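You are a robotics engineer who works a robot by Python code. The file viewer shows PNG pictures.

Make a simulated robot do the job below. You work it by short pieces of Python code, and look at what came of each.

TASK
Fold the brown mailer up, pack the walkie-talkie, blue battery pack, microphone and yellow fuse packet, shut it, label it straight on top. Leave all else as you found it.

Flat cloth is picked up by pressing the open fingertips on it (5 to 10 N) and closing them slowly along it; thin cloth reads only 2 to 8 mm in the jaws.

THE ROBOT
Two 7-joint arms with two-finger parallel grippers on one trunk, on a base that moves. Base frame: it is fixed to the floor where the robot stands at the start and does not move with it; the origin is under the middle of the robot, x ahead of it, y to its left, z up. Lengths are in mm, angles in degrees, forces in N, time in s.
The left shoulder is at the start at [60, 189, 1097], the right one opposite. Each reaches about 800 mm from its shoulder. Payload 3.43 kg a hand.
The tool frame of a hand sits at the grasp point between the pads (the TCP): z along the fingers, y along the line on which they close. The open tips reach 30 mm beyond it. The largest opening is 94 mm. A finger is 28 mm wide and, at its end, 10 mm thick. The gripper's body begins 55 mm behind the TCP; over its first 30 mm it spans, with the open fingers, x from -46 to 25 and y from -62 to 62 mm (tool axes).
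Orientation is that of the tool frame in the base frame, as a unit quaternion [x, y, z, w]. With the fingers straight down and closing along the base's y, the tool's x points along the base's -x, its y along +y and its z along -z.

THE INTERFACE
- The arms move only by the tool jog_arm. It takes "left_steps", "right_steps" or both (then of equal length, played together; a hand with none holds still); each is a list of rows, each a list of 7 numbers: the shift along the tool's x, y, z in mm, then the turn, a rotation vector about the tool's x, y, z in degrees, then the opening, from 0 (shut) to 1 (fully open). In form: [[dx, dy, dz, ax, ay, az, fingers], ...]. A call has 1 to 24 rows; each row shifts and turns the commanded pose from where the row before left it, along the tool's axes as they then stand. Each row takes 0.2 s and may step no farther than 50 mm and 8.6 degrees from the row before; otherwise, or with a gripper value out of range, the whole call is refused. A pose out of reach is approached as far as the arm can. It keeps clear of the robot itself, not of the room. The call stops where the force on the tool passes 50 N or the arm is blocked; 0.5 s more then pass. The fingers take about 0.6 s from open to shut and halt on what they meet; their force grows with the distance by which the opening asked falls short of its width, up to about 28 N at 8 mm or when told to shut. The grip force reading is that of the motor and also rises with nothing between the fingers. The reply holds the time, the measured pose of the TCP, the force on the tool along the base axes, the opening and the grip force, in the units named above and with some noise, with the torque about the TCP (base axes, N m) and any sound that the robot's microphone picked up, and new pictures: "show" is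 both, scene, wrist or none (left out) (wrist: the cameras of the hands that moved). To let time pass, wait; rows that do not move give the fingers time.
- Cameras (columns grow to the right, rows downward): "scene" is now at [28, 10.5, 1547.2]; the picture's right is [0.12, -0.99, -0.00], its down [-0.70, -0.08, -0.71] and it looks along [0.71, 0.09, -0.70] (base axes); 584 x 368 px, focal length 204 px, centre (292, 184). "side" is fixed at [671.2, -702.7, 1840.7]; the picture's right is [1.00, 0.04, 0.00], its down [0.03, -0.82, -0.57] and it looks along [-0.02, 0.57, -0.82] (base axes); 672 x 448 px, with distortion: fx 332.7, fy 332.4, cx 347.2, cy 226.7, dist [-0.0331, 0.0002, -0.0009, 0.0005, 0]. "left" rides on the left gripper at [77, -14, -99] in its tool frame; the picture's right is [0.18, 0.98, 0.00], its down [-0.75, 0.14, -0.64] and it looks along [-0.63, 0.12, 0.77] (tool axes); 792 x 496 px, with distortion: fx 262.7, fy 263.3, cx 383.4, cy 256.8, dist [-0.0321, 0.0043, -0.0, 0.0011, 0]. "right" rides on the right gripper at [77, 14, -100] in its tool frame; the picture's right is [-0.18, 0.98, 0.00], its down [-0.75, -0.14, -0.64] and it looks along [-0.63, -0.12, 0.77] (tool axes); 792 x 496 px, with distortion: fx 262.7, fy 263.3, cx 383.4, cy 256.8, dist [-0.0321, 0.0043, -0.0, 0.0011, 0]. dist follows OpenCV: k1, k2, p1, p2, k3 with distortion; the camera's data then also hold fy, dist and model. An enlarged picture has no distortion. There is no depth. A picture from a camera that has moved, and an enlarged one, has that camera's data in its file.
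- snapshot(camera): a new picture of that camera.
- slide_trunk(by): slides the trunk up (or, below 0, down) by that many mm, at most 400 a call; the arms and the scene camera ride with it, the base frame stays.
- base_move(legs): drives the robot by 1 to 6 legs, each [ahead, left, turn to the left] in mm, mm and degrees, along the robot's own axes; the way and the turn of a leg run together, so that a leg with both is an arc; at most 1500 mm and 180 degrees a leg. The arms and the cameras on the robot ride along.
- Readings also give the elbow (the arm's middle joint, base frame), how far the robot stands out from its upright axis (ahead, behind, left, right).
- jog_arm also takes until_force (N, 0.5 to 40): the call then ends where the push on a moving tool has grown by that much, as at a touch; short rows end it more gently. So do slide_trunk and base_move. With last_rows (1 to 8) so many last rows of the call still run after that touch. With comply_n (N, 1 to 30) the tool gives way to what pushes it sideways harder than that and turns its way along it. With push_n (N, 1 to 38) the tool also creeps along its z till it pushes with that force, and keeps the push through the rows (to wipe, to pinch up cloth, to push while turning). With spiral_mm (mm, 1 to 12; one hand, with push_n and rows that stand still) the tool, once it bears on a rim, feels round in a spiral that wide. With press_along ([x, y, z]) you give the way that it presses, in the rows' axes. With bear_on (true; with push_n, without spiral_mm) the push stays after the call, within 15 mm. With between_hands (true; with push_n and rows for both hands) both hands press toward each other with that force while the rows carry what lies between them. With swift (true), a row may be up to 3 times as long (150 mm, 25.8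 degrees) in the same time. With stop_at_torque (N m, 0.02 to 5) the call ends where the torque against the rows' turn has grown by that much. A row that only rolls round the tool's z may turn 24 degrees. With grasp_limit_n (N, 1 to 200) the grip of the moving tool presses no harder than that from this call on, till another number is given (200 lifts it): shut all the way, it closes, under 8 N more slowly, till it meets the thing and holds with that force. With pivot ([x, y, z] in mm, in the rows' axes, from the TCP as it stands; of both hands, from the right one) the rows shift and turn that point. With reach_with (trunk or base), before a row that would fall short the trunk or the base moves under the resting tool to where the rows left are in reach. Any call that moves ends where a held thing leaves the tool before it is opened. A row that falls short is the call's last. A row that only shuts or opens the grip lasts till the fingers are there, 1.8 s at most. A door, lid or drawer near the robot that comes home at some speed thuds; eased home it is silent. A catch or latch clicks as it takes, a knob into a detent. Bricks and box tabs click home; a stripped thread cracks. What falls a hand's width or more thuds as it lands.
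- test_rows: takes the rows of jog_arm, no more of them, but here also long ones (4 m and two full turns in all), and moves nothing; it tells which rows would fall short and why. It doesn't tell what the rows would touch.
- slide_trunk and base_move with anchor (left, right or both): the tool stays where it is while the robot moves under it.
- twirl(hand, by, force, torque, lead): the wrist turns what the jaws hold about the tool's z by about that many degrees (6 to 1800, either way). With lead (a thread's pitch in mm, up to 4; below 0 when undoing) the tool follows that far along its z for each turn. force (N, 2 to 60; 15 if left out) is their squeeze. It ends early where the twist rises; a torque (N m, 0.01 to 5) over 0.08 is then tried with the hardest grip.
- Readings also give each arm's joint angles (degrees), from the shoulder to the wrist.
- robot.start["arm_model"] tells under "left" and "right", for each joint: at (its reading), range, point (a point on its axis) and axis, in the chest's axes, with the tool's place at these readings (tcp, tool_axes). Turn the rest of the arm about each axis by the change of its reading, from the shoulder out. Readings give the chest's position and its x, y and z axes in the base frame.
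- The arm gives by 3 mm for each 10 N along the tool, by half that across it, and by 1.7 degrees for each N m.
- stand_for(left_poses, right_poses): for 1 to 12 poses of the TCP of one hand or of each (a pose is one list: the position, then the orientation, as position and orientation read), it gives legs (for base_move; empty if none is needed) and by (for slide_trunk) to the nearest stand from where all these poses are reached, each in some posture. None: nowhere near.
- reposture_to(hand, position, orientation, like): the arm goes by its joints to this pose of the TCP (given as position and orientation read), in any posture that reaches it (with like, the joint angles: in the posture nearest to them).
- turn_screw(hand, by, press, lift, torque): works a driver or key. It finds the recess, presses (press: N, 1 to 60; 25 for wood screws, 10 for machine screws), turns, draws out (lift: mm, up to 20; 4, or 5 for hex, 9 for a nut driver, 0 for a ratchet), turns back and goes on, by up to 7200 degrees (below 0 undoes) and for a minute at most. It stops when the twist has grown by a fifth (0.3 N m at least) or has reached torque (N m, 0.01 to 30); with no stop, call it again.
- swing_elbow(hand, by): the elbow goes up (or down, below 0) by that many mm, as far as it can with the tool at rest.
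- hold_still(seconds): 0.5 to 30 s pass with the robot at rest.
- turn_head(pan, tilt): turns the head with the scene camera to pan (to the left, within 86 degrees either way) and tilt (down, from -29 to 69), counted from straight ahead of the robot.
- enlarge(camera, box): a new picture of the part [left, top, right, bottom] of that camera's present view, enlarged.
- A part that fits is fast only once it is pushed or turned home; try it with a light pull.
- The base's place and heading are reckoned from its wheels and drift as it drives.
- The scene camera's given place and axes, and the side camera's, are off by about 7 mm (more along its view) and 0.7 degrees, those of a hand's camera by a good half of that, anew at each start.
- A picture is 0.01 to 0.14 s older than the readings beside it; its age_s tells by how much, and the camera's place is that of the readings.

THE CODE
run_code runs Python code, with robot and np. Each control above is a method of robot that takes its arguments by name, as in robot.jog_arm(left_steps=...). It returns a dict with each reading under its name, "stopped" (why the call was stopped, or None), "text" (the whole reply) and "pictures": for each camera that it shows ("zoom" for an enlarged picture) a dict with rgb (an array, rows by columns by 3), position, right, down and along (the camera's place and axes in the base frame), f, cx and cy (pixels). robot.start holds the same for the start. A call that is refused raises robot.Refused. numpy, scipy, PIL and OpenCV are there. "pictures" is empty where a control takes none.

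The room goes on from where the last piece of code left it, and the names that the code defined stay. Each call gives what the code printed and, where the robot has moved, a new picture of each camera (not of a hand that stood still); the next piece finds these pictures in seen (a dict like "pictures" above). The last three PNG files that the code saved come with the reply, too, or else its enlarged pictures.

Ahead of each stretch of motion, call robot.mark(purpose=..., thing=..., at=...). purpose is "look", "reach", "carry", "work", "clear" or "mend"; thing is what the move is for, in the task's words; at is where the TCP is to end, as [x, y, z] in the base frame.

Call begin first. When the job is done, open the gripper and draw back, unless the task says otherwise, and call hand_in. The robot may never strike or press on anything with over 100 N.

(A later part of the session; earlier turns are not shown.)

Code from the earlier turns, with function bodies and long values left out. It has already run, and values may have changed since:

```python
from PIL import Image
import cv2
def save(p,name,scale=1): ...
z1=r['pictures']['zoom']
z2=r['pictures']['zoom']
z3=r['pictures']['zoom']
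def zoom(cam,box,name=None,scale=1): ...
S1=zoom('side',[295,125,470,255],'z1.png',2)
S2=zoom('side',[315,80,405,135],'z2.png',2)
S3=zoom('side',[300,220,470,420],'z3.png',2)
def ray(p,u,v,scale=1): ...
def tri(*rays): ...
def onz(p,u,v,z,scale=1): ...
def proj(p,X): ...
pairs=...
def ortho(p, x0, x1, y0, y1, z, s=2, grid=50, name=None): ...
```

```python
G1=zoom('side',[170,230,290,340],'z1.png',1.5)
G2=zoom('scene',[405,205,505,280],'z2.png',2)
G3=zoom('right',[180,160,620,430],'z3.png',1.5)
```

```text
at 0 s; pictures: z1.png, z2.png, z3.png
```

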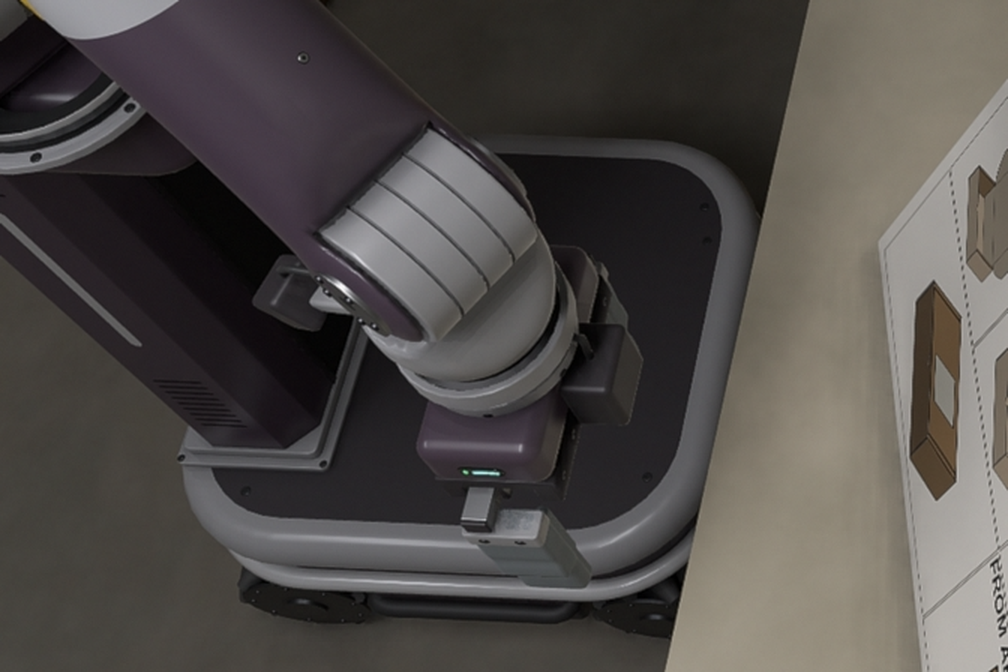

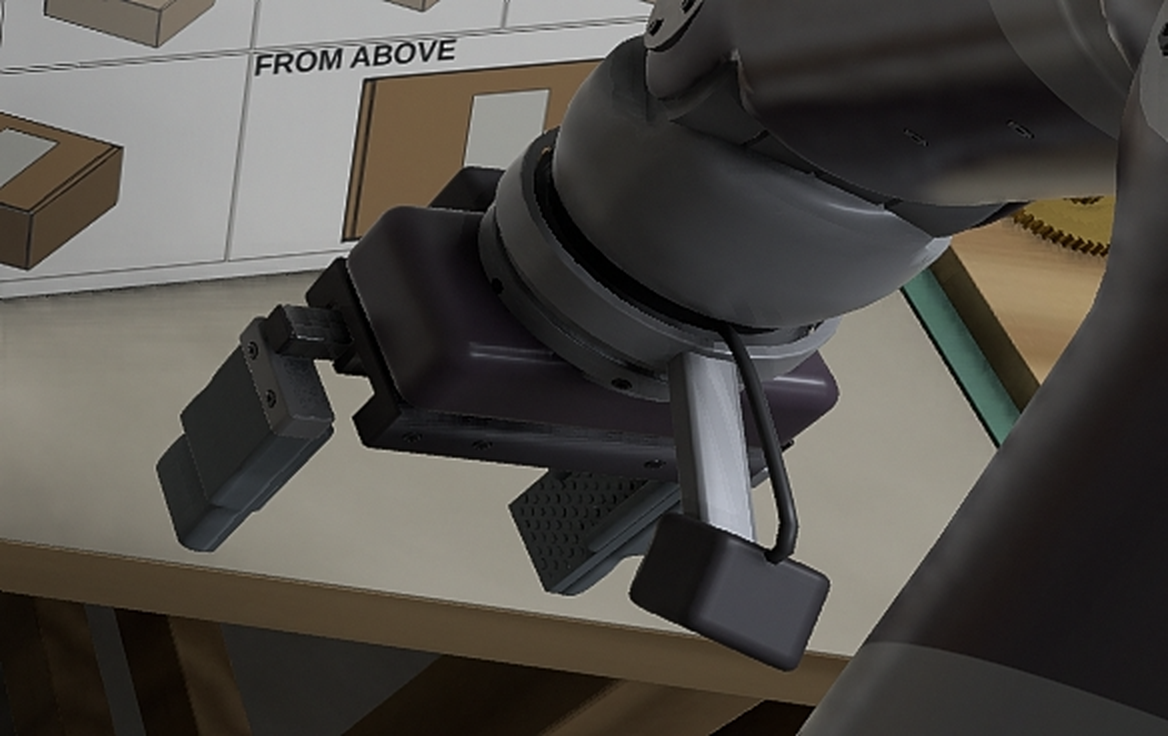

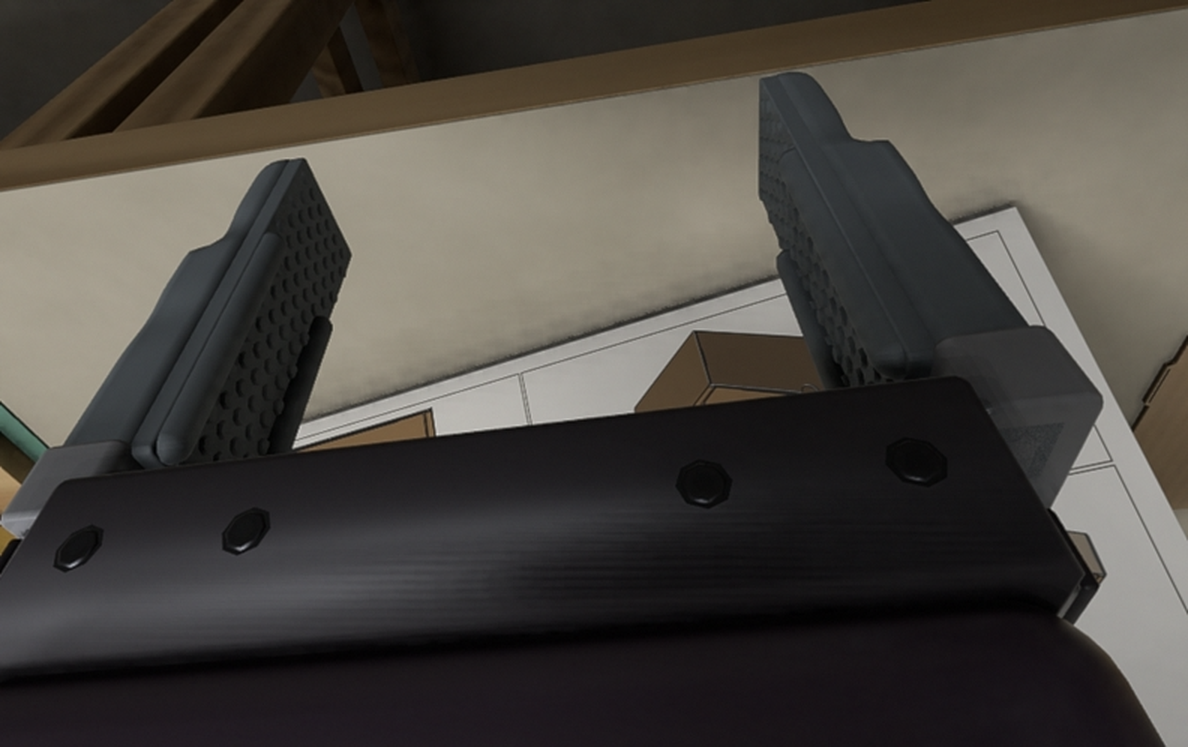

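```python
G4=zoom('side',[130,10,330,210],'z1.png',2)
G5=zoom('scene',[90,200,270,340],'z2.png',2)
ortho(robot.start['pictures']['side'],-500,700,-600,900,0,s=0.7,grid=100,name='z3.png');
```

```text
at 0 s; pictures: z1.png, z2.png, z3.png
```

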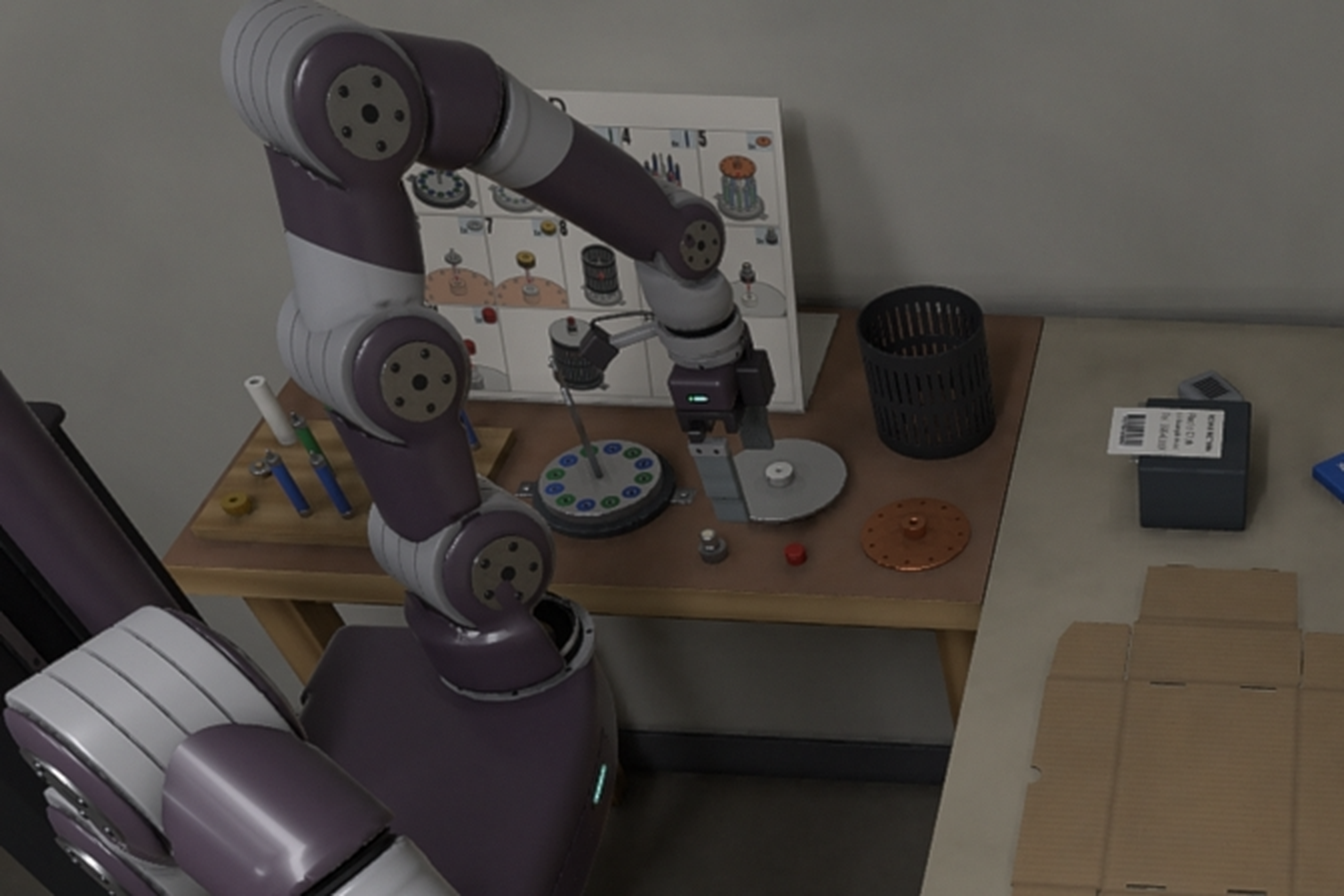

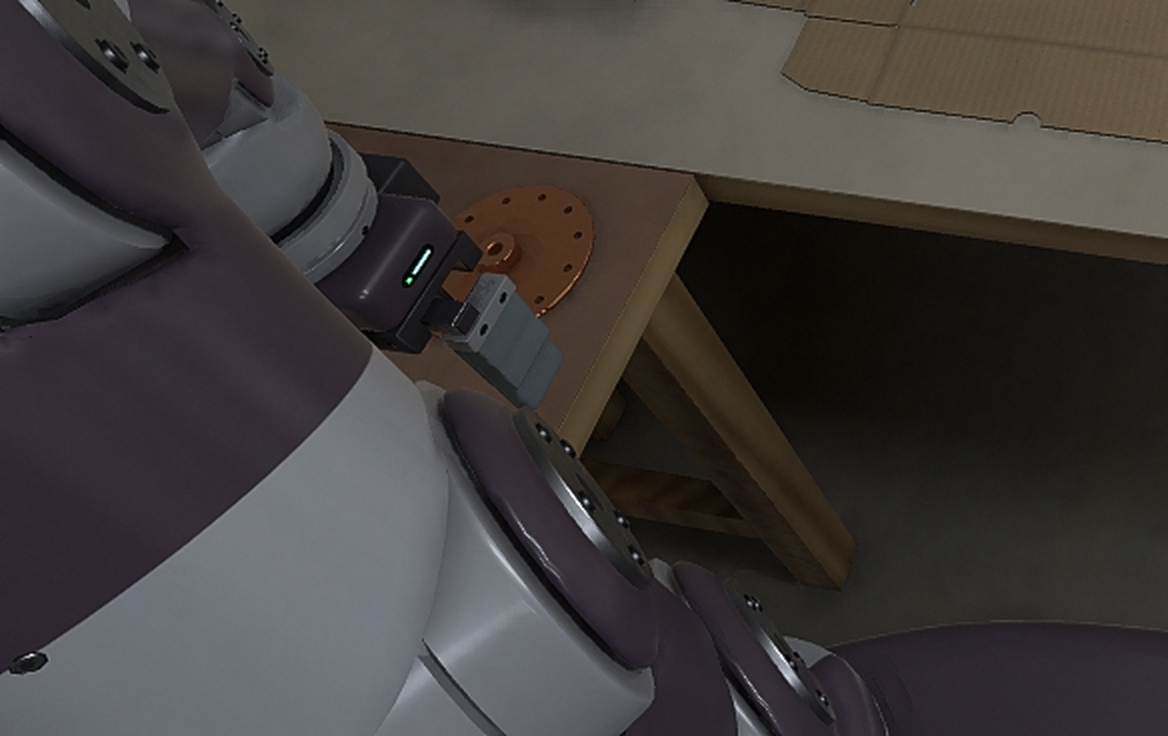

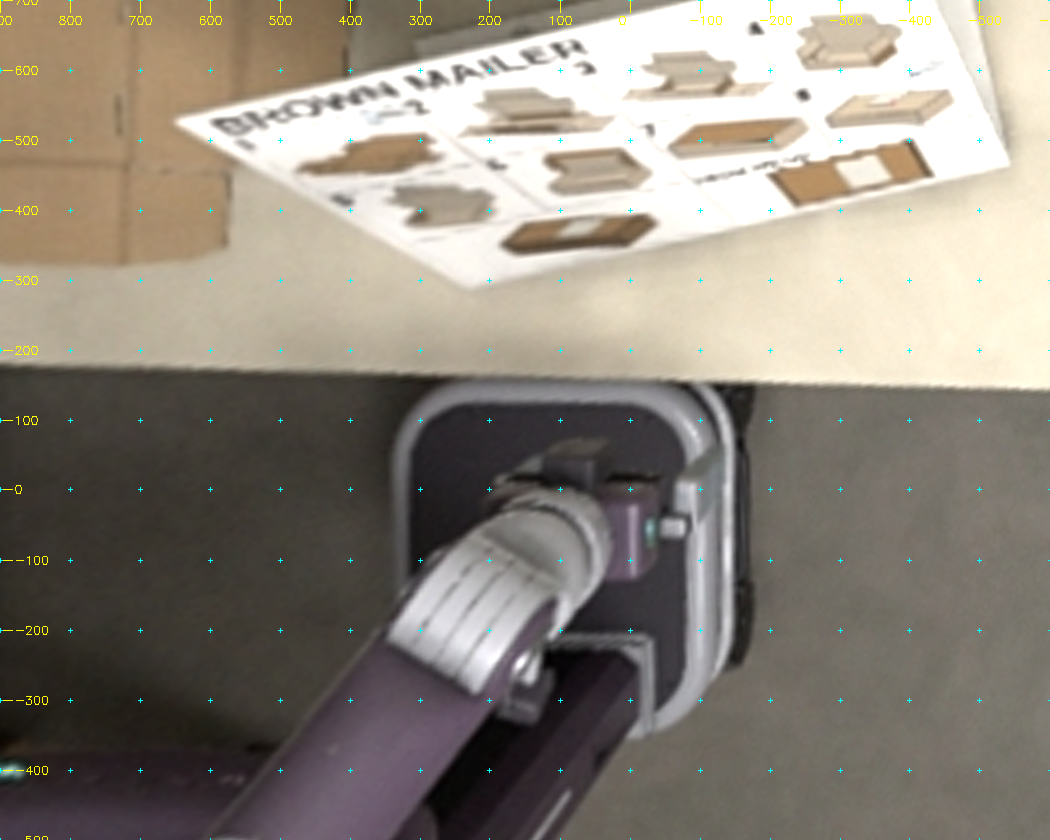

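```python
from scipy.spatial.transform import Rotation as Rot, Slerp
from scipy.optimize import least_squares
print('sign TL',tri(ray(z1,96,62),ray(S1,337,632,2)))
print('sign TR',tri(ray(z1,499,39),ray(S3,597,728,2)))
print('sign BL',tri(ray(z1,82,343),ray(S3,256,222,2)))
print('sign foot back L',tri(ray(z1,27,209),ray(S3,511,181,2)))
print('sign BR',onz(S3,322,855,860,2),'foot back R',onz(S3,640,790,860,2))
for n,a,b in [('label FL',(167,264),(204,309)),('label FR',(268,276),(181,465)),('label BL',(254,160),(579,320)),('label BR',(345,169),(567,478)),('disp BR top',(386,152),(655,530)),('disp FR bot',(352,311),(295,716)),('bat 1',(334,109),(1008,455)),('bat 2',(428,83),(1170,590)),('bat 3',(441,113),(1045,648)),('bat 4',(345,140),(882,512))]:
    print(n,tri(ray(z3,*a),ray(S2,*b,2)))
AM=robot.start['arm_model']
def fk(hand,q,full=False):
    m=AM[hand];R=np.eye(3);t=np.zeros(3);pts=[]
    for i in range(7):
        a=np.array(m['axis'][i]);a=a/np.linalg.norm(a);p=np.array(m['point'][i])
        pts.append(R@p+t)
        Ri=Rot.from_rotvec(a*np.radians(q[i]-m['at'][i])).as_matrix()
        t=R@(p-Ri@p)+t;R=R@Ri
    P=R@np.array(m['tcp'])+t;Rt=R@np.array(m['tool_axes']).T
    return (P,Rt,np.array(pts)) if full else (P,Rt)
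def ik(hand,P,Rt,chest,q0=None,yaw=0):
    m=AM[hand];rg=np.array(m['range']);q0=np.array(m['at'] if q0 is None else q0,float)
    Rc=Rot.from_euler('z',yaw,degrees=True).as_matrix()
    Pc=Rc.T@(np.array(P)-chest);Rr=Rc.T@Rt
    def f(q):
        p,R=fk(hand,q)
        return np.r_[p-Pc,200*Rot.from_matrix(R@Rr.T).as_rotvec(),0.003*(q-q0)]
    s=least_squares(f,np.clip(q0,rg[:,0]+1.1,rg[:,1]-1.1),bounds=(rg[:,0]+1,rg[:,1]-1))
    return s.x,float(np.linalg.norm(s.fun[:6]))
print(fk('left',AM['left']['at']))
for h in('left','right'):
    P=np.array(AM[h]['point']);print(np.linalg.norm(np.diff(P,axis=0),axis=1))
```

```text
sign TL (array([ 613.9, -180.6, 1126.5]), [3.1, 3.1])
sign TR (array([ 705.1, -589.3, 1124.9]), [5.3, 5.3])
sign BL (array([ 466.2, -211.5,  864.3]), [4.0, 4.0])
sign foot back L (array([ 654.8, -168.7,  862.4]), [3.7, 3.7])
sign BR [ 562.  -616.4  860. ] foot back R [ 748.7 -575.1  860. ]
label FL (array([535.5, 630.4, 935. ]), [0.8, 0.8])
label FR (array([533.9, 552. , 935. ]), [1.6, 1.6])
label BL (array([649.9, 627.3, 936.2]), [0.9, 0.9])
label BR (array([648.4, 549.9, 936.1]), [0.9, 0.9])
disp BR top (array([674.7, 529.3, 933.6]), [1.2, 1.2])
disp FR bot (array([566.6, 531.1, 862.1]), [1.6, 1.6])
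bat 1 (array([786.1, 651.7, 875.8]), [0.2, 0.2])
bat 2 (array([833.9, 582.9, 876.8]), [1.4, 1.4])
bat 3 (array([794.5, 553.6, 875.8]), [2.1, 2.1])
bat 4 (array([746. , 621.1, 875.7]), [0.4, 0.4])
(array([210.9, 402.6, -67.3]), array([[-1., -0.,  0.],
       [-0.,  1.,  0.],
       [-0.,  0., -1.]]))
[100.  158.8 162.5  93.2 183.9  70. ]
[100.  158.8 162.6  93.2 183.9  70. ]
at 0 s; pictures: none, as the robot has not moved
```

```python
S=robot.start
def pose(h,s=None):
    s=S if s is None else s
    return np.array(s[h+'_position'],float),Rot.from_quat(s[h+'_orientation']).as_matrix()
def hand_boxes(h,w):
    sy=-1 if h=='left' else 1
    B={}
    for s,n in((1,'p'),(-1,'m')):
        B['tip'+n]=((-14,14),tuple(sorted((s*w/2,s*(w/2+10)))),(8,30))
        B['fin'+n]=((-14,14),tuple(sorted((s*w/2,s*(w/2+14)))),(-35,8))
        B['root'+n]=((-16,16),tuple(sorted((s*w/2,s*(w/2+17)))),(-55,-35))
    B['body']=((-25,25),(-52,52),(-110,-55))
    B['motor']=((-52,-25),(-25,25),(-125,-75))
    B['wrist']=((-42,42),(-42,42),(-245,-110))
    B['cam']=((62,105),(sy*14-22,sy*14+22),(-130,-85))
    return B
def box_edges(b):
    c=np.array([[b[0][i],b[1][j],b[2][k]] for i in(0,1) for j in(0,1) for k in(0,1)],float)
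    E=[(a,a^m) for a in range(8) for m in(1,2,4) if a<a^m]
    return c,E
def draw_hand(p,h,P,R,w,scale=2,im=None,col=(0,255,0)):
    if im is None: im=cv2.resize(p['rgb'],None,fx=scale,fy=scale,interpolation=cv2.INTER_CUBIC)
    for b in hand_boxes(h,w).values():
        c,E=box_edges(b);uv=proj(p,c@R.T+P)*scale
        for a,e in E: cv2.line(im,tuple(uv[a].astype(int)),tuple(uv[e].astype(int)),col,1,cv2.LINE_AA)
    return im
Image.fromarray(draw_hand(G1,'right',*pose('right'),94)).save('z1.png')
Image.fromarray(draw_hand(G2,'right',*pose('right'),94)).save('z2.png')
G6=zoom('side',[205,50,275,120])
Image.fromarray(draw_hand(G6,'left',*pose('left'),94)).save('z3.png')
print('side table corner',onz(G4,981,601,860,2),onz(G4,166,567,860,2),onz(G5,695,177,860,2))
```

```text
side table corner [413.5 415.2 860. ] [-425.7  434.4  860. ] [408.4 409.4 860. ]
at 0 s; pictures: z1.png, z2.png, z3.png
```

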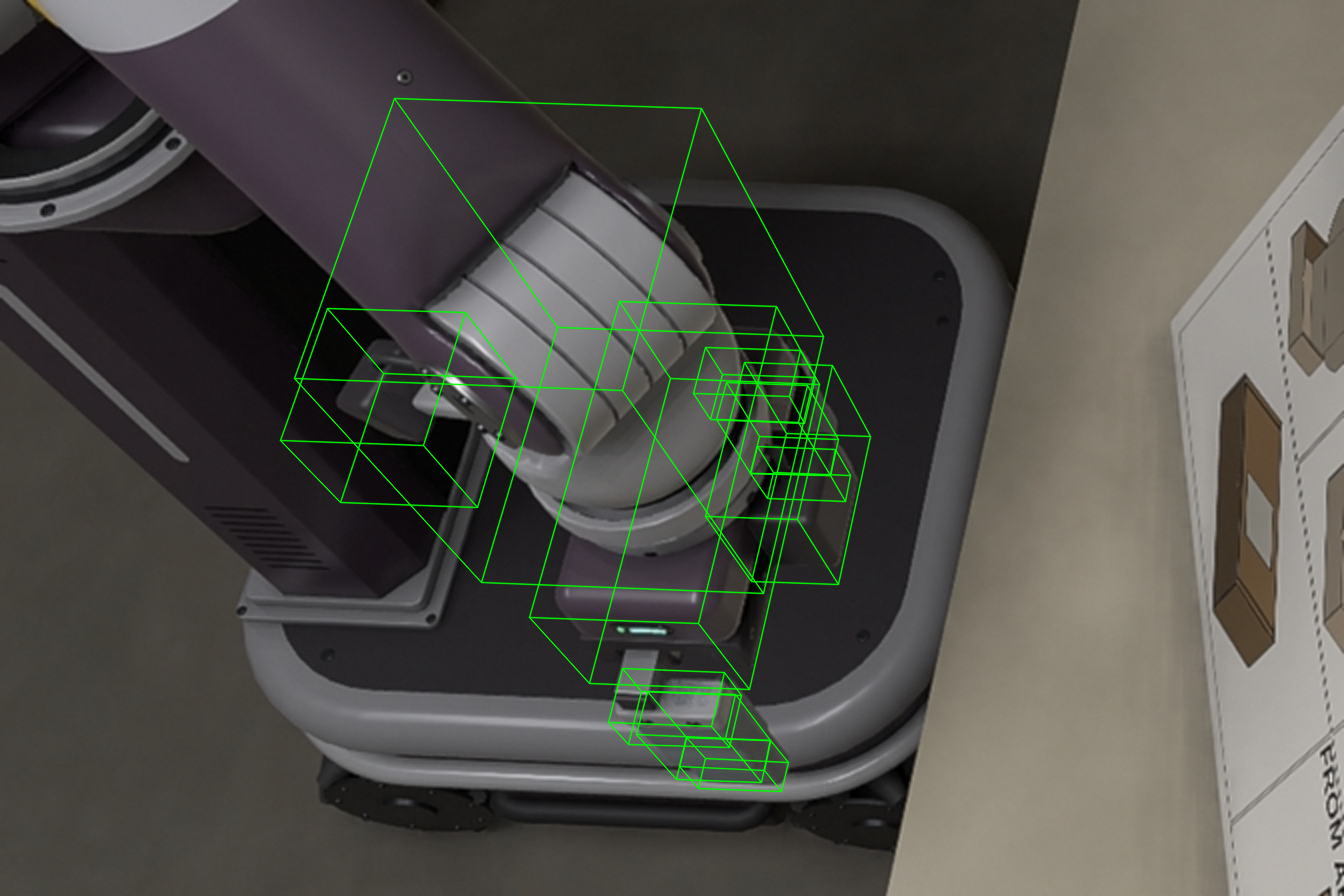

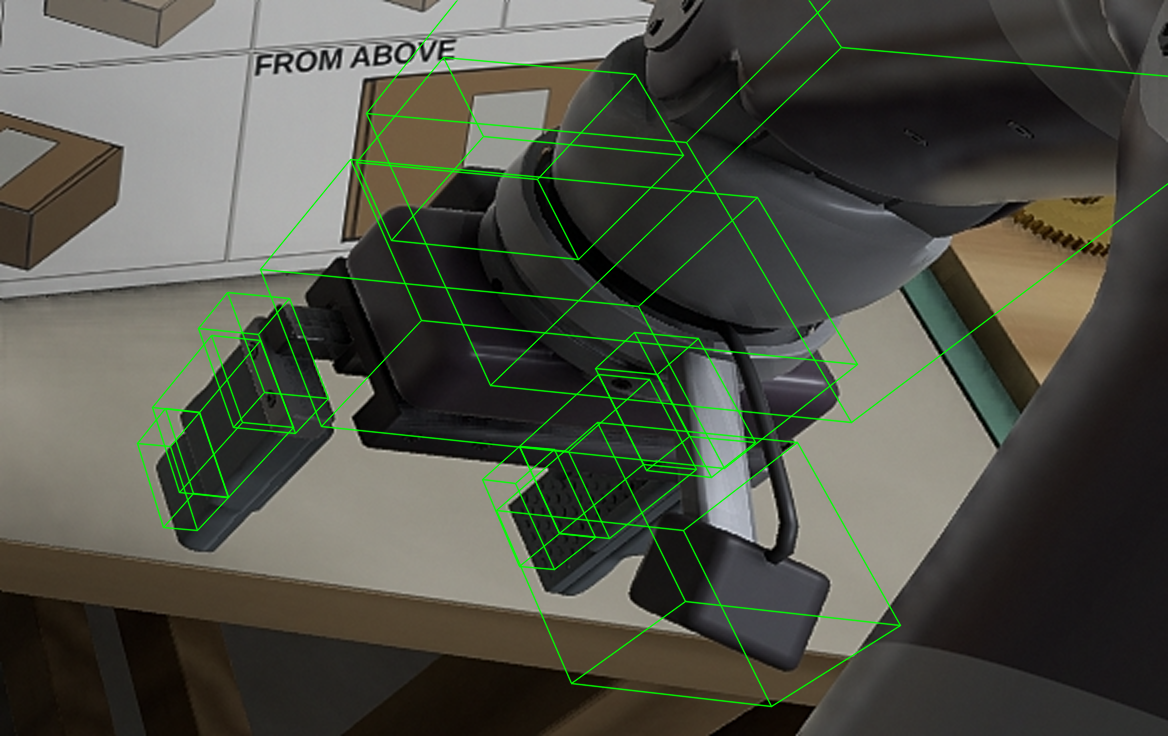

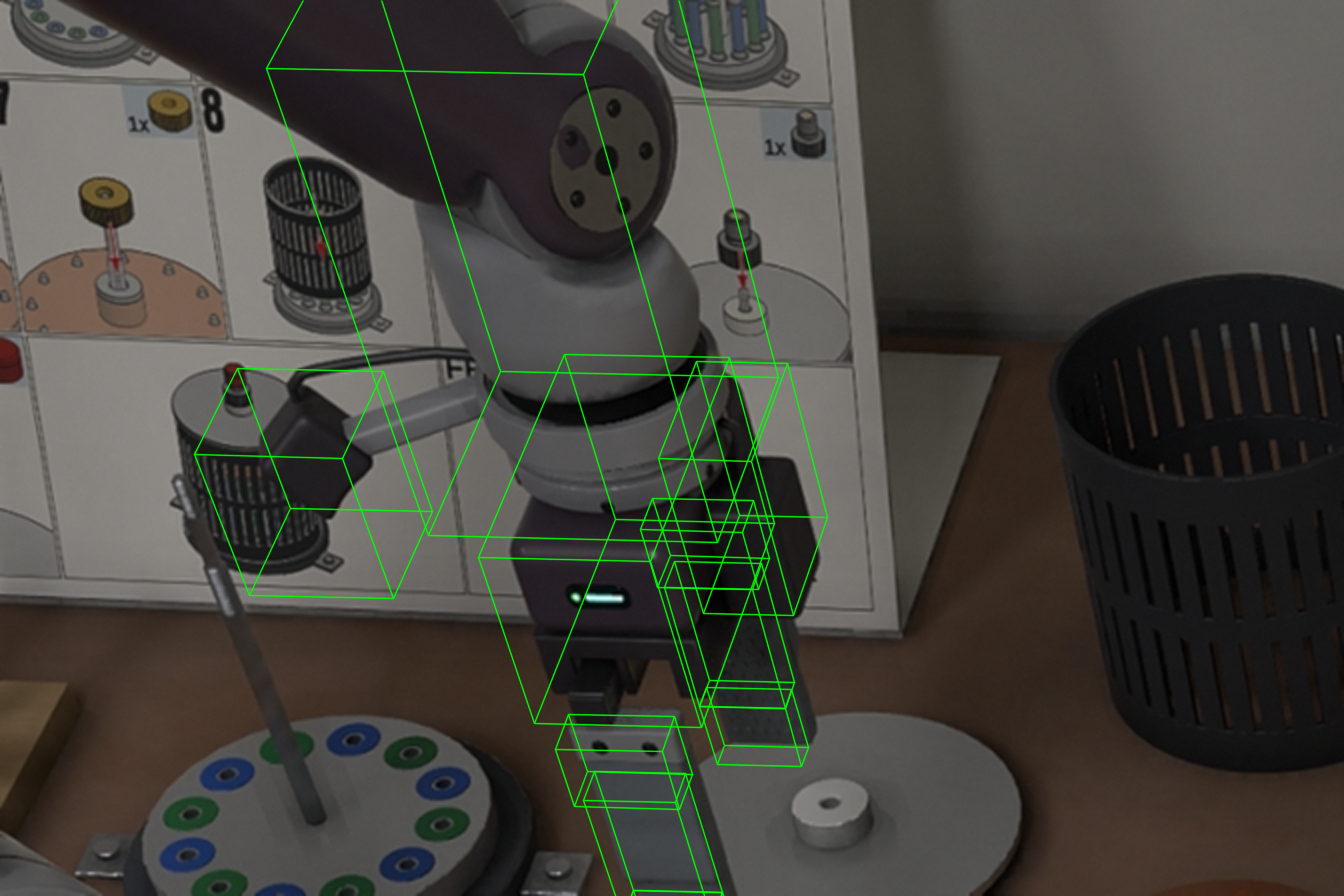

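```python
R0=np.diag([-1.,1,-1])
def Rz(a): return Rot.from_euler('z',a,degrees=True).as_matrix()
def Rax(ax,a): ax=np.array(ax,float); return Rot.from_rotvec(ax/np.linalg.norm(ax)*np.radians(a)).as_matrix()
BOX=dict(c=np.array([644.8,174.5,859.5]),yaw=-1.55)
def B(X,Y,Z): return BOX['c']+Rz(BOX['yaw'])@np.array([X,Y,Z],float)
def toB(p): return Rz(-BOX['yaw'])@(np.array(p,float)-BOX['c'])
def ori(yaw=0,lx=0,ly=0,box=True):
    # yaw from default; wrist leans towards +X by lx, towards +Y by ly (deg)
    R=Rax([1,0,0],-ly)@Rax([0,1,0],lx)@Rz(yaw)@R0
    return Rz(BOX['yaw'])@R if box else R
def tcp(T,R,off): return np.array(T,float)-R@np.array(off,float)
keys={'right':[(B(-165,-60,0),ori(90,-5),(0,30,30)),(B(-140,-60,50),ori(90,-20),(0,30,30)),(B(-45,-60,45),ori(90,-10),(0,20,30)),
 (B(120,-206,0),ori(0,0,-5),(0,-30,30)),(B(120,-150,60),ori(0,0,-20),(0,-30,30)),(B(0,-295,0),ori(0,0,-5),(0,-30,30)),(B(0,-127,10),ori(0),(0,0,30)),(B(260,-190,0),ori(0,0,-5),(0,-30,30))],
 'left':[(B(25,55,3),ori(-90,0,25),(0,0,30)),(B(0,295,0),ori(0,0,5),(0,30,30)),(B(0,250,90),ori(0,0,25),(0,30,30)),(B(0,127,10),ori(0),(0,0,30))]}
for bx,by,cz in[(190,130,1250),(240,150,1250),(260,160,1300),(240,150,1200)]:
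    print(bx,by,cz)
    for h in keys:
        for T,R,off in keys[h]:
            q,e=ik(h,tcp(T,R,off),R,np.array([bx,by,cz]));print('  ',h,toB(T),q,round(e,1))
```

```text
190 130 1250
   right [-165.  -60.    0.] [-36.7  52.4  17.8 115.   18.8  -9.6 -70.4] 0.0
   right [-140.  -60.   50.] [-41.5  42.3  19.3 124.4  34.  -24.6 -80.2] 0.0
   right [-45. -60.  45.] [-28.1  38.6  34.3  90.5 -31.7   9.4 -29.3] 0.0
   right [ 120. -206.    0.] [-3.8 76.   2.4 63.4  8.1 38.1 -1.1] 0.0
   right [ 120. -150.   60.] [ -3.1  67.3   3.2  68.7  29.9  43.2 -17.7] 0.0
   right [   0. -295.    0.] [  7.7  55.3  19.1  91.8  19.2  15.2 -24.7] 0.0
   right [   0. -127.   10.] [-15.2  56.5  16.   90.6   0.   17.   16.7] 0.0
   right [ 260. -190.    0.] [ -4.2 102.7 -12.3  23.8   5.7  54.    3.3] 55.3
   left [25. 55.  3.] [   1.2   58.9   24.4   76.2   51.4   32.7 -139.6] 0.0
   left [ -0. 295.   0.] [ 19.3  63.7   7.5  89.2  12.6  21.9 -32.6] 0.0
   left [ -0. 250.  90.] [ 23.7  53.7   5.4  92.4  32.9  44.7 -52.2] 0.0
   left [ -0. 127.  10.] [-2.5 58.4 11.2 95.5 -0.  15.   0.9] 0.0
240 150 1250
   right [-165.  -60.    0.] [-39.9  43.5  33.5 115.8  11.4 -16.9 -59.5] 0.0
   right [-140.  -60.   50.] [-46.2  36.   30.2 128.1  29.1 -31.3 -69.4] 0.0
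   right [-45. -60.  45.] [-29.2  52.5   3.  123.   35.8  -8.7 -95.1] 0.0
   right [ 120. -206.    0.] [-1.7 66.1  9.1 78.1 11.1 26.9 -6.6] 0.0
   right [ 120. -150.   60.] [ -1.   56.9  10.6  82.   36.4  35.2 -28.3] 0.0
   right [   0. -295.    0.] [ 12.1  43.9  35.9  92.   28.4  10.4 -38.5] 0.0
   right [   0. -127.   10.] [-14.2  49.9  22.4 100.2   0.1   7.5  15.6] 0.0
   right [ 260. -190.    0.] [ -2.5  98.2 -12.3  34.6   5.9  54.    1.1] 23.0
   left [25. 55.  3.] [  -1.6   43.5   48.5   71.9   59.3   29.4 -145.6] 0.0
   left [ -0. 295.   0.] [ 18.9  56.1  15.2  98.9  22.2  12.4 -42.3] 0.0
   left [ -0. 250.  90.] [ 24.   45.2  12.2 103.2  38.8  37.4 -60.4] 0.0
   left [ -0. 127.  10.] [ -6.1  52.7  16.9 104.2   0.    6.2   4.5] 0.0
260 160 1300
   right [-165.  -60.    0.] [-41.2  51.   40.2 108.4   8.5 -23.4 -55.1] 0.0
   right [-140.  -60.   50.] [-48.4  42.2  40.5 119.5  25.1 -38.  -62. ] 0.0
   right [-45. -60.  45.] [-29.4  52.2  20.5 112.8  20.1 -15.  -78.9] 0.0
   right [ 120. -206.    0.] [ -0.5  71.5  11.1  76.8  14.1  21.  -11.1] 0.0
   right [ 120. -150.   60.] [  0.3  60.1  15.9  80.5  42.8  30.2 -37.3] 0.0
   right [   0. -295.    0.] [ 14.5  44.   52.9  76.7  33.1   8.9 -45.8] 0.0
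   right [   0. -127.   10.] [-13.3  57.7  23.8  98.6  23.1   0.   -8.2] 0.0
   right [ 260. -190.    0.] [ -1.6 105.8 -12.3  28.7   6.   54.   -0. ] 17.1
   left [25. 55.  3.] [  -3.3   46.9   59.8   59.7   64.6   27.9 -149.7] 0.0
   left [ -0. 295.   0.] [ 18.4  56.1  31.1  87.6  34.    8.4 -53.8] 0.0
   left [ -0. 250.  90.] [ 23.8  48.   20.2 100.5  47.   31.4 -70.1] 0.0
   left [ -0. 127.  10.] [ -8.2  58.5  22.1  99.3  30.7   0.  -24. ] 0.0
240 150 1200
   right [-165.  -60.    0.] [-39.9  36.6  26.6 125.5  15.  -12.8 -63.3] 0.0
   right [-140.  -60.   50.] [-46.2  30.1  20.  138.1  35.  -26.1 -76.2] 0.0
   right [-45. -60.  45.] [-29.2  18.7  45.4  99.6 -33.3   9.2 -26.7] 0.0
   right [ 120. -206.    0.] [-1.7 58.4  8.8 82.7 10.  30.1 -5.4] 0.0
   right [ 120. -150.   60.] [ -1.   50.6   8.8  85.7  33.   38.8 -24.2] 0.0
   right [   0. -295.    0.] [ 12.1  39.5  26.8 102.9  22.7  12.8 -32.8] 0.0
   right [   0. -127.   10.] [-14.2  41.6  20.9 105.4   0.1  12.1  15.7] 0.0
   right [ 260. -190.    0.] [ -2.5  89.5 -12.3  43.5   6.   54.    1. ] 21.1
   left [25. 55.  3.] [  -1.6   36.6   43.4   81.7   56.1   30.6 -141.9] 0.0
   left [ -0. 295.   0.] [ 18.9  48.7  12.9 104.7  16.9  16.2 -36.9] 0.0
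   left [ -0. 250.  90.] [ 24.   39.    8.9 106.8  34.6  42.1 -54.9] 0.0
   left [ -0. 127.  10.] [ -6.1  44.4  15.5 109.2   0.   10.9   4.6] 0.0
at 0 s; pictures: none, as the robot has not moved
```

```python
CMD={}; WID={'left':94.,'right':94.}
def upd(r,sync=True):
    global S
    S=r
    if sync:
        for h in('left','right'): CMD[h]=pose(h,r)
    return r
upd(robot.start)
def dense(wps,n=60):
    P=[];Rs=[];W=[]
    for (p0,r0,w0),(p1,r1,w1) in zip(wps[:-1],wps[1:]):
        rv=Rot.from_matrix(r0.T@r1).as_rotvec()
        for t in np.linspace(0,1,n,endpoint=False):
            P.append(p0+(p1-p0)*t);Rs.append(r0@Rot.from_rotvec(rv*t).as_matrix());W.append(w0+(w1-w0)*t)
    P.append(wps[-1][0]);Rs.append(wps[-1][1]);W.append(wps[-1][2])
    return np.array(P),np.array(Rs),np.array(W)
def path(h,wps,v=42,w=7.5,n=None,ease=True,start=None,gv=22):
    st=start if start is not None else (*CMD[h],WID[h])
    wps=[(np.array(a,float),b,float(c)) for a,b,c in [st]+list(wps)]
    P,Rs,W=dense(wps)
    dp=np.linalg.norm(np.diff(P,axis=0),axis=1)/v
    da=np.degrees(np.linalg.norm(Rot.from_matrix(np.einsum('nji,njk->nik',Rs[:-1],Rs[1:])).as_rotvec(),axis=1))/w
    s=np.r_[0,np.cumsum(np.maximum(np.maximum(dp,da),np.abs(np.diff(W))/gv)+1e-9)]
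    N=max(int(np.ceil(s[-1]+(1.6 if ease else 0))),1)
    if n: N=max(n,N)
    wt=np.ones(N)
    if ease and N>=5: wt[0]=wt[-1]=0.4; wt[1]=wt[-2]=0.8
    u=np.cumsum(wt)/wt.sum()*s[-1]
    out=[]
    for x in u:
        i=min(max(np.searchsorted(s,x)-1,0),len(s)-2);t=min((x-s[i])/(s[i+1]-s[i]),1)
        out.append((P[i]+(P[i+1]-P[i])*t,Rs[i]@Rot.from_rotvec(Rot.from_matrix(Rs[i].T@Rs[i+1]).as_rotvec()*t).as_matrix(),W[i]+(W[i+1]-W[i])*t))
    return out
def rows_of(h,ps,start=None):
    p,R=CMD[h] if start is None else start;rows=[]
    for P,Rn,w in ps:
        rows.append([float(x) for x in (*(R.T@(P-p)),*np.degrees(Rot.from_matrix(R.T@Rn).as_rotvec()),min(max(w/94.,0),1))]);p,R=P,Rn
    return rows
def rep(hs=('left','right')):
    for h in hs:
        P,R=pose(h)
        e=P-CMD[h][0];ea=np.degrees(Rot.from_matrix(R@CMD[h][1].T).as_rotvec())
        print(h,'tcp',P,'tipsB',toB(P+30*R[:,2]),'err',e,ea,'F',S[h+'_contact_force'],'T',S[h+'_ft_torque'],'w',S[h+'_gripper_width'],'g',S[h+'_finger_force'],'q',np.round(S[h+'_joint angles']).astype(int))
    ex={k:v for k,v in S.items() if k not in robot.start and v is not None}
    print('t',S['t'],'stopped:',S['stopped'],ex if ex else '')
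def go(left=None,right=None,quiet=False,**kw):
    ps={h:p for h,p in(('left',left),('right',right)) if p}
    N=max(len(p) for p in ps.values())
    for h in ps: ps[h]=list(ps[h])+[ps[h][-1]]*(N-len(ps[h]))
    k=int(np.ceil(N/24));cuts=np.linspace(0,N,k+1).round().astype(int)
    for a,b in zip(cuts[:-1],cuts[1:]):
        r=robot.jog_arm(**{h+'_steps':rows_of(h,p[a:b]) for h,p in ps.items()},**kw);upd(r,False)
        for h,p in ps.items():
            if r['stopped'] or any(x in kw for x in('push_n','comply_n')): CMD[h]=pose(h)
            else: CMD[h]=p[b-1][:2]
            WID[h]=p[b-1][2]
        if r['stopped']: break
    if not quiet: rep(ps.keys())
    return r
def test(left=None,right=None):
    ps={h:p for h,p in(('left',left),('right',right)) if p}
    N=max(len(p) for p in ps.values())
    for h in ps: ps[h]=list(ps[h])+[ps[h][-1]]*(N-len(ps[h]))
    idx=np.unique(np.linspace(0,N-1,min(N,24)).round().astype(int))
    print(robot.test_rows(**{h+'_steps':rows_of(h,[p[i] for i in idx]) for h,p in ps.items()})['text'])
def both(lw,rw,**kw):
    n=max(len(path('left',lw,**kw)),len(path('right',rw,**kw)))
    return dict(left=path('left',lw,n=n,**kw),right=path('right',rw,n=n,**kw))
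D=np.array([190,140,0.])
RL=ori(-90,0,25);RR=ori(90,-5)
PL=tcp(B(25,75,110),RL,(0,0,30));PR=tcp(B(-168,-60,100),RR,(0,30,30))
robot.mark(purpose='reach',thing='brown mailer',at=list(PR))
upd(robot.slide_trunk(by=100));rep()
pl=both([(PL-D,RL,40)],[(PR-D,RR,60)]);print(len(pl['left']));test(**pl)
```

```text
left tcp [ 211.9  401.7 1127.4] tipsB [-438.9  215.3  237.9] err [0. 0. 0.] [0. 0. 0.] F [-0.8, -0.5, -1.0] T [0.0, -0.01, 0.0] w 94.1 g 0.1 q [ 55   2   2 133   0  42 -55]
right tcp [ 366.4 -375.3 1082.4] tipsB [-263.5 -557.2  192.9] err [0. 0. 0.] [0. 0. 0.] F [-0.5, 0.2, 0.6] T [0.03, 0.0, -0.03] w 94.2 g 0.0 q [ 31  19   9 112   0  41 -31]
t 1.8 stopped: None 
15
every row is in reach
at 2 s; pictures: scene, right, left, side
```

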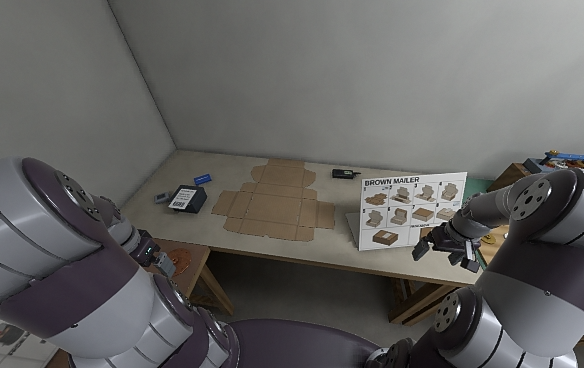

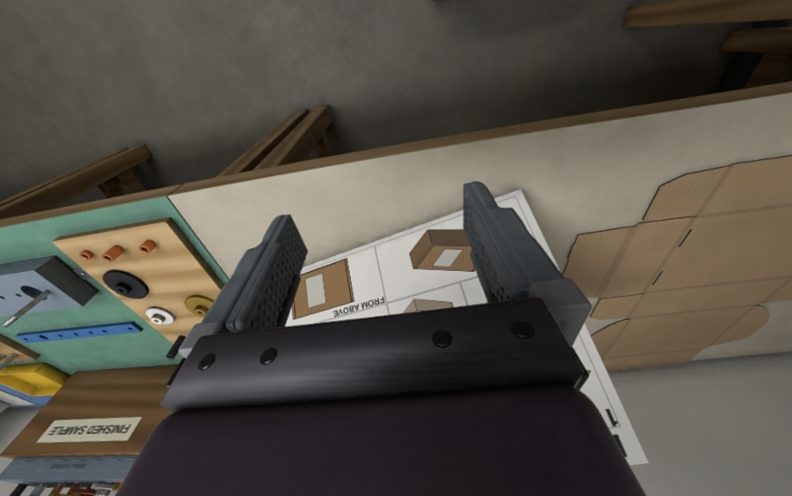

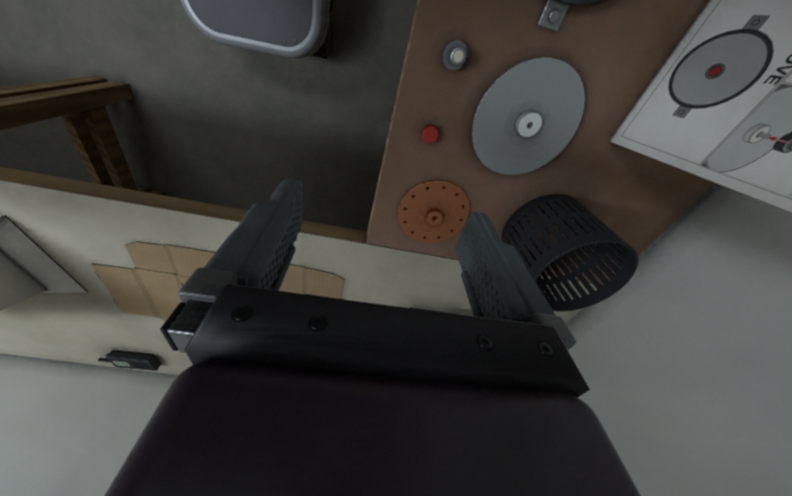

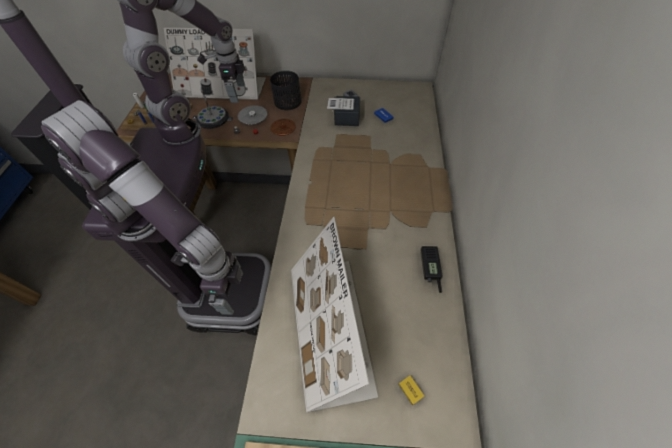

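```python
go(**pl);print(S['stands out'],S['chest position'],S['left_elbow'],S['right_elbow'])
```

```text
left tcp [483.  121.5 999.8] tipsB [-160.4  -70.   113.1] err [0.8 0.  3.1] [ 0.   0.1 -0.1] F [0.1, 0.0, -0.1] T [0.02, -0.02, -0.01] w 40.2 g 0.1 q [   2   39   12   95   38   43 -125]
right tcp [310.  -20.8 992.7] tipsB [-326.8 -204.3  103.3] err [-2.5  0.9  0.7] [-0.1 -0.  -0.2] F [0.2, -0.5, -0.2] T [-0.02, -0.01, 0.01] w 59.9 g 0.1 q [-36  17  23 123 -14  13 -39]
t 6.1 stopped: None {"left joints allow a turn about the tool's z of": [50.0, -290.0], "right joints allow a turn about the tool's z of": [210.0, -140.0]}
[540.0, 230.0, 267.0, 280.0] [2.1, 1.5, 1195.7] [304.8, 200.3, 1395.6] [200.1, -86.4, 1450.6]
at 6 s; pictures: scene, right, left, side
```

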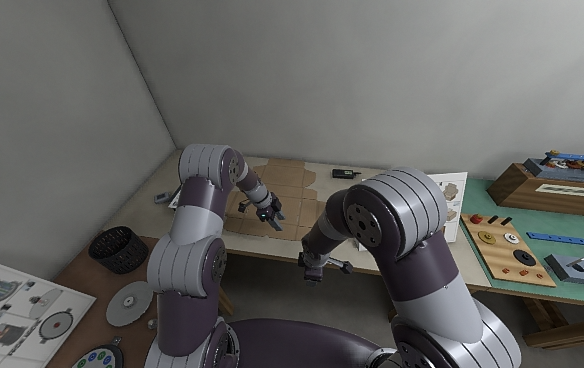

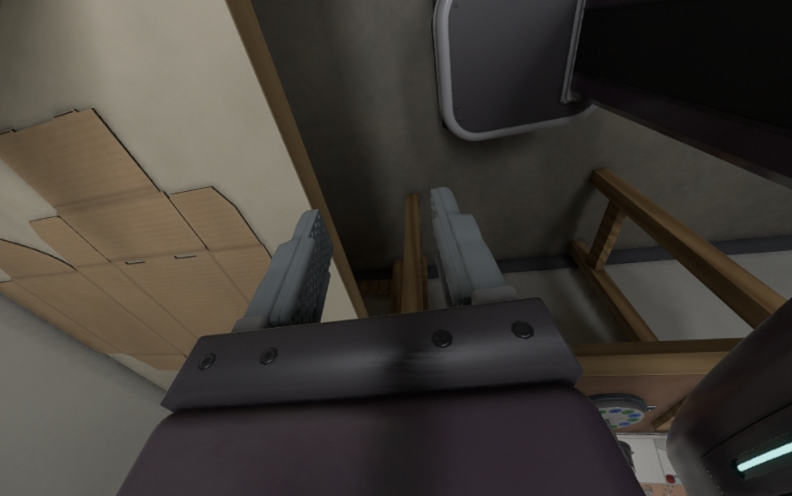

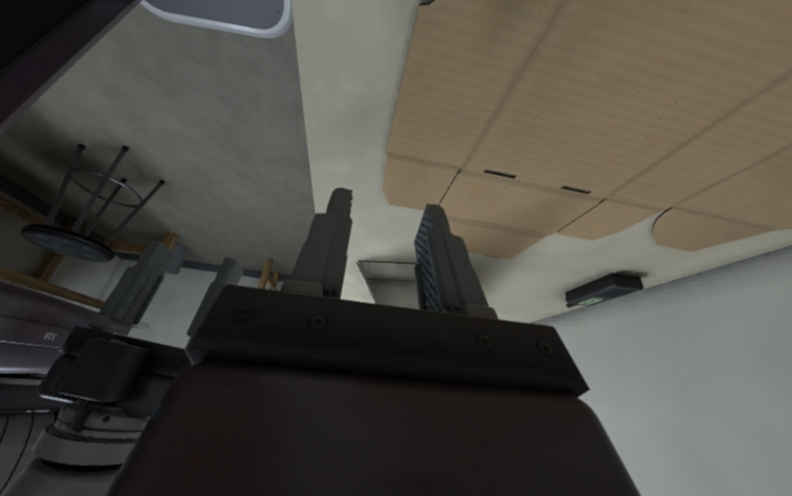

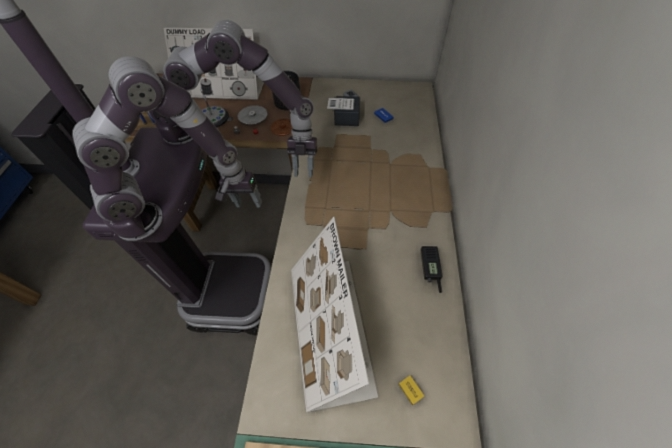

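```python
P0=dict(seen)
upd(robot.base_move(legs=[[190,140,0]]));rep();print(S['robot x, y, heading'],S['chest position'])
```

```text
left tcp [ 674.8  261.9 1000.2] tipsB [ 27.7  75.5 113.5] err [0. 0. 0.] [0. 0. 0.] F [-0.6, 0.4, 0.0] T [0.01, -0.03, 0.0] w 40.2 g 0.1 q [   2   39   12   96   38   42 -125]
right tcp [502.2 120.1 992.4] tipsB [-138.4  -58.3  103. ] err [0. 0. 0.] [0. 0. 0.] F [0.1, -0.6, 0.1] T [-0.02, -0.01, 0.0] w 59.9 g 0.0 q [-36  17  23 123 -14  13 -39]
t 8.5 stopped: None 
[190.2, 140.9, -0.1] [193.8, 140.5, 1195.3]
at 8 s; pictures: scene, right, left, side
```

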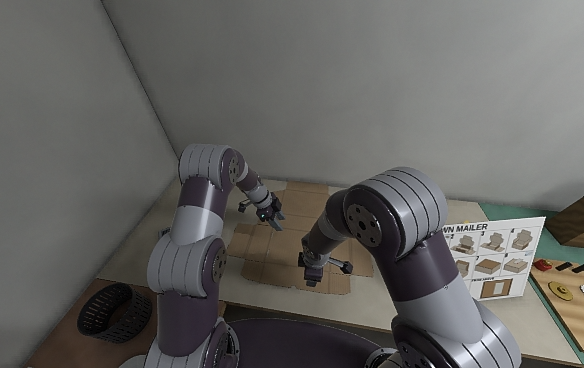

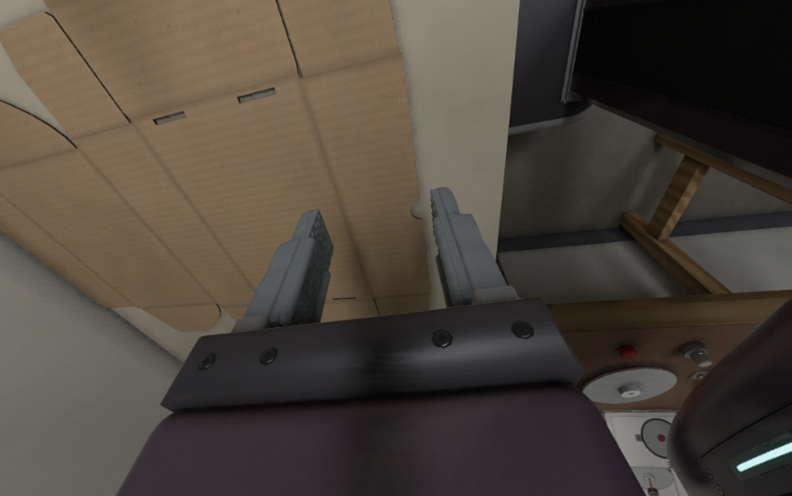

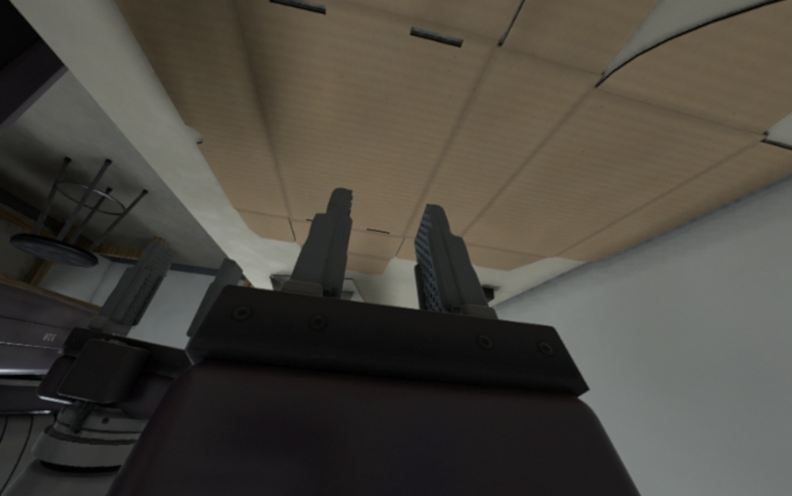

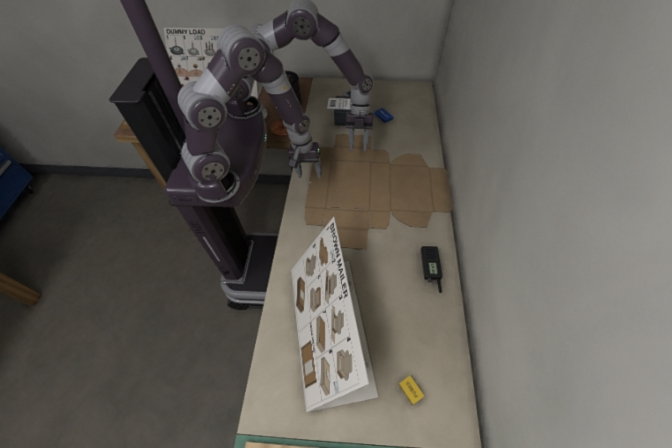

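```python
def orthoB(p,X0,X1,Y0,Y1,Z,s=2,grid=50,name=None,gain=1.4,lines=()):
    W=int((Y1-Y0)*s);H=int((X1-X0)*s)
    jj,ii=np.meshgrid(np.arange(W),np.arange(H))
    X=np.stack([X1-ii/s,Y1-jj/s,np.full(ii.shape,Z)],-1).reshape(-1,3)@Rz(BOX['yaw']).T+BOX['c']
    uv=proj(p,X).reshape(H,W,2).astype(np.float32)
    back=((X-p['position'])@p['along']).reshape(H,W)<0.3*np.linalg.norm(X-p['position'],axis=1).reshape(H,W)
    im=cv2.remap(p['rgb'],uv[...,0]-0.5,uv[...,1]-0.5,cv2.INTER_CUBIC);im[back]=0
    im=np.clip(im.astype(float)*gain,0,255).astype(np.uint8).copy()
    f=lambda x,y:(int(round((Y1-y)*s)),int(round((X1-x)*s)))
    if grid:
        for x in range(int(np.ceil(X0/grid))*grid,int(X1)+1,grid):
            cv2.putText(im,str(x),(2,f(x,0)[1]+4),0,0.4,(255,255,0),1)
            for y in range(int(np.ceil(Y0/grid))*grid,int(Y1)+1,grid): cv2.drawMarker(im,f(x,y),(0,255,255),cv2.MARKER_CROSS,5,1)
        for y in range(int(np.ceil(Y0/grid))*grid,int(Y1)+1,grid): cv2.putText(im,str(y),(f(0,y)[0]-12,12),0,0.4,(255,255,0),1)
    for a,b in lines: cv2.line(im,f(*a),f(*b),(0,255,0),1)
    if name: Image.fromarray(im).save(name)
    return im
P1=dict(seen)
orthoB(seen['right'],-200,220,-220,200,2.5,s=2.5,name='z1.png');
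orthoB(seen['left'],-200,220,-220,200,2.5,s=2.5,name='z2.png');
z=zoom('right',[225,55,335,125],'z3.png',1.5)
```

```text
at 8 s; pictures: z1.png, z2.png, z3.png
```

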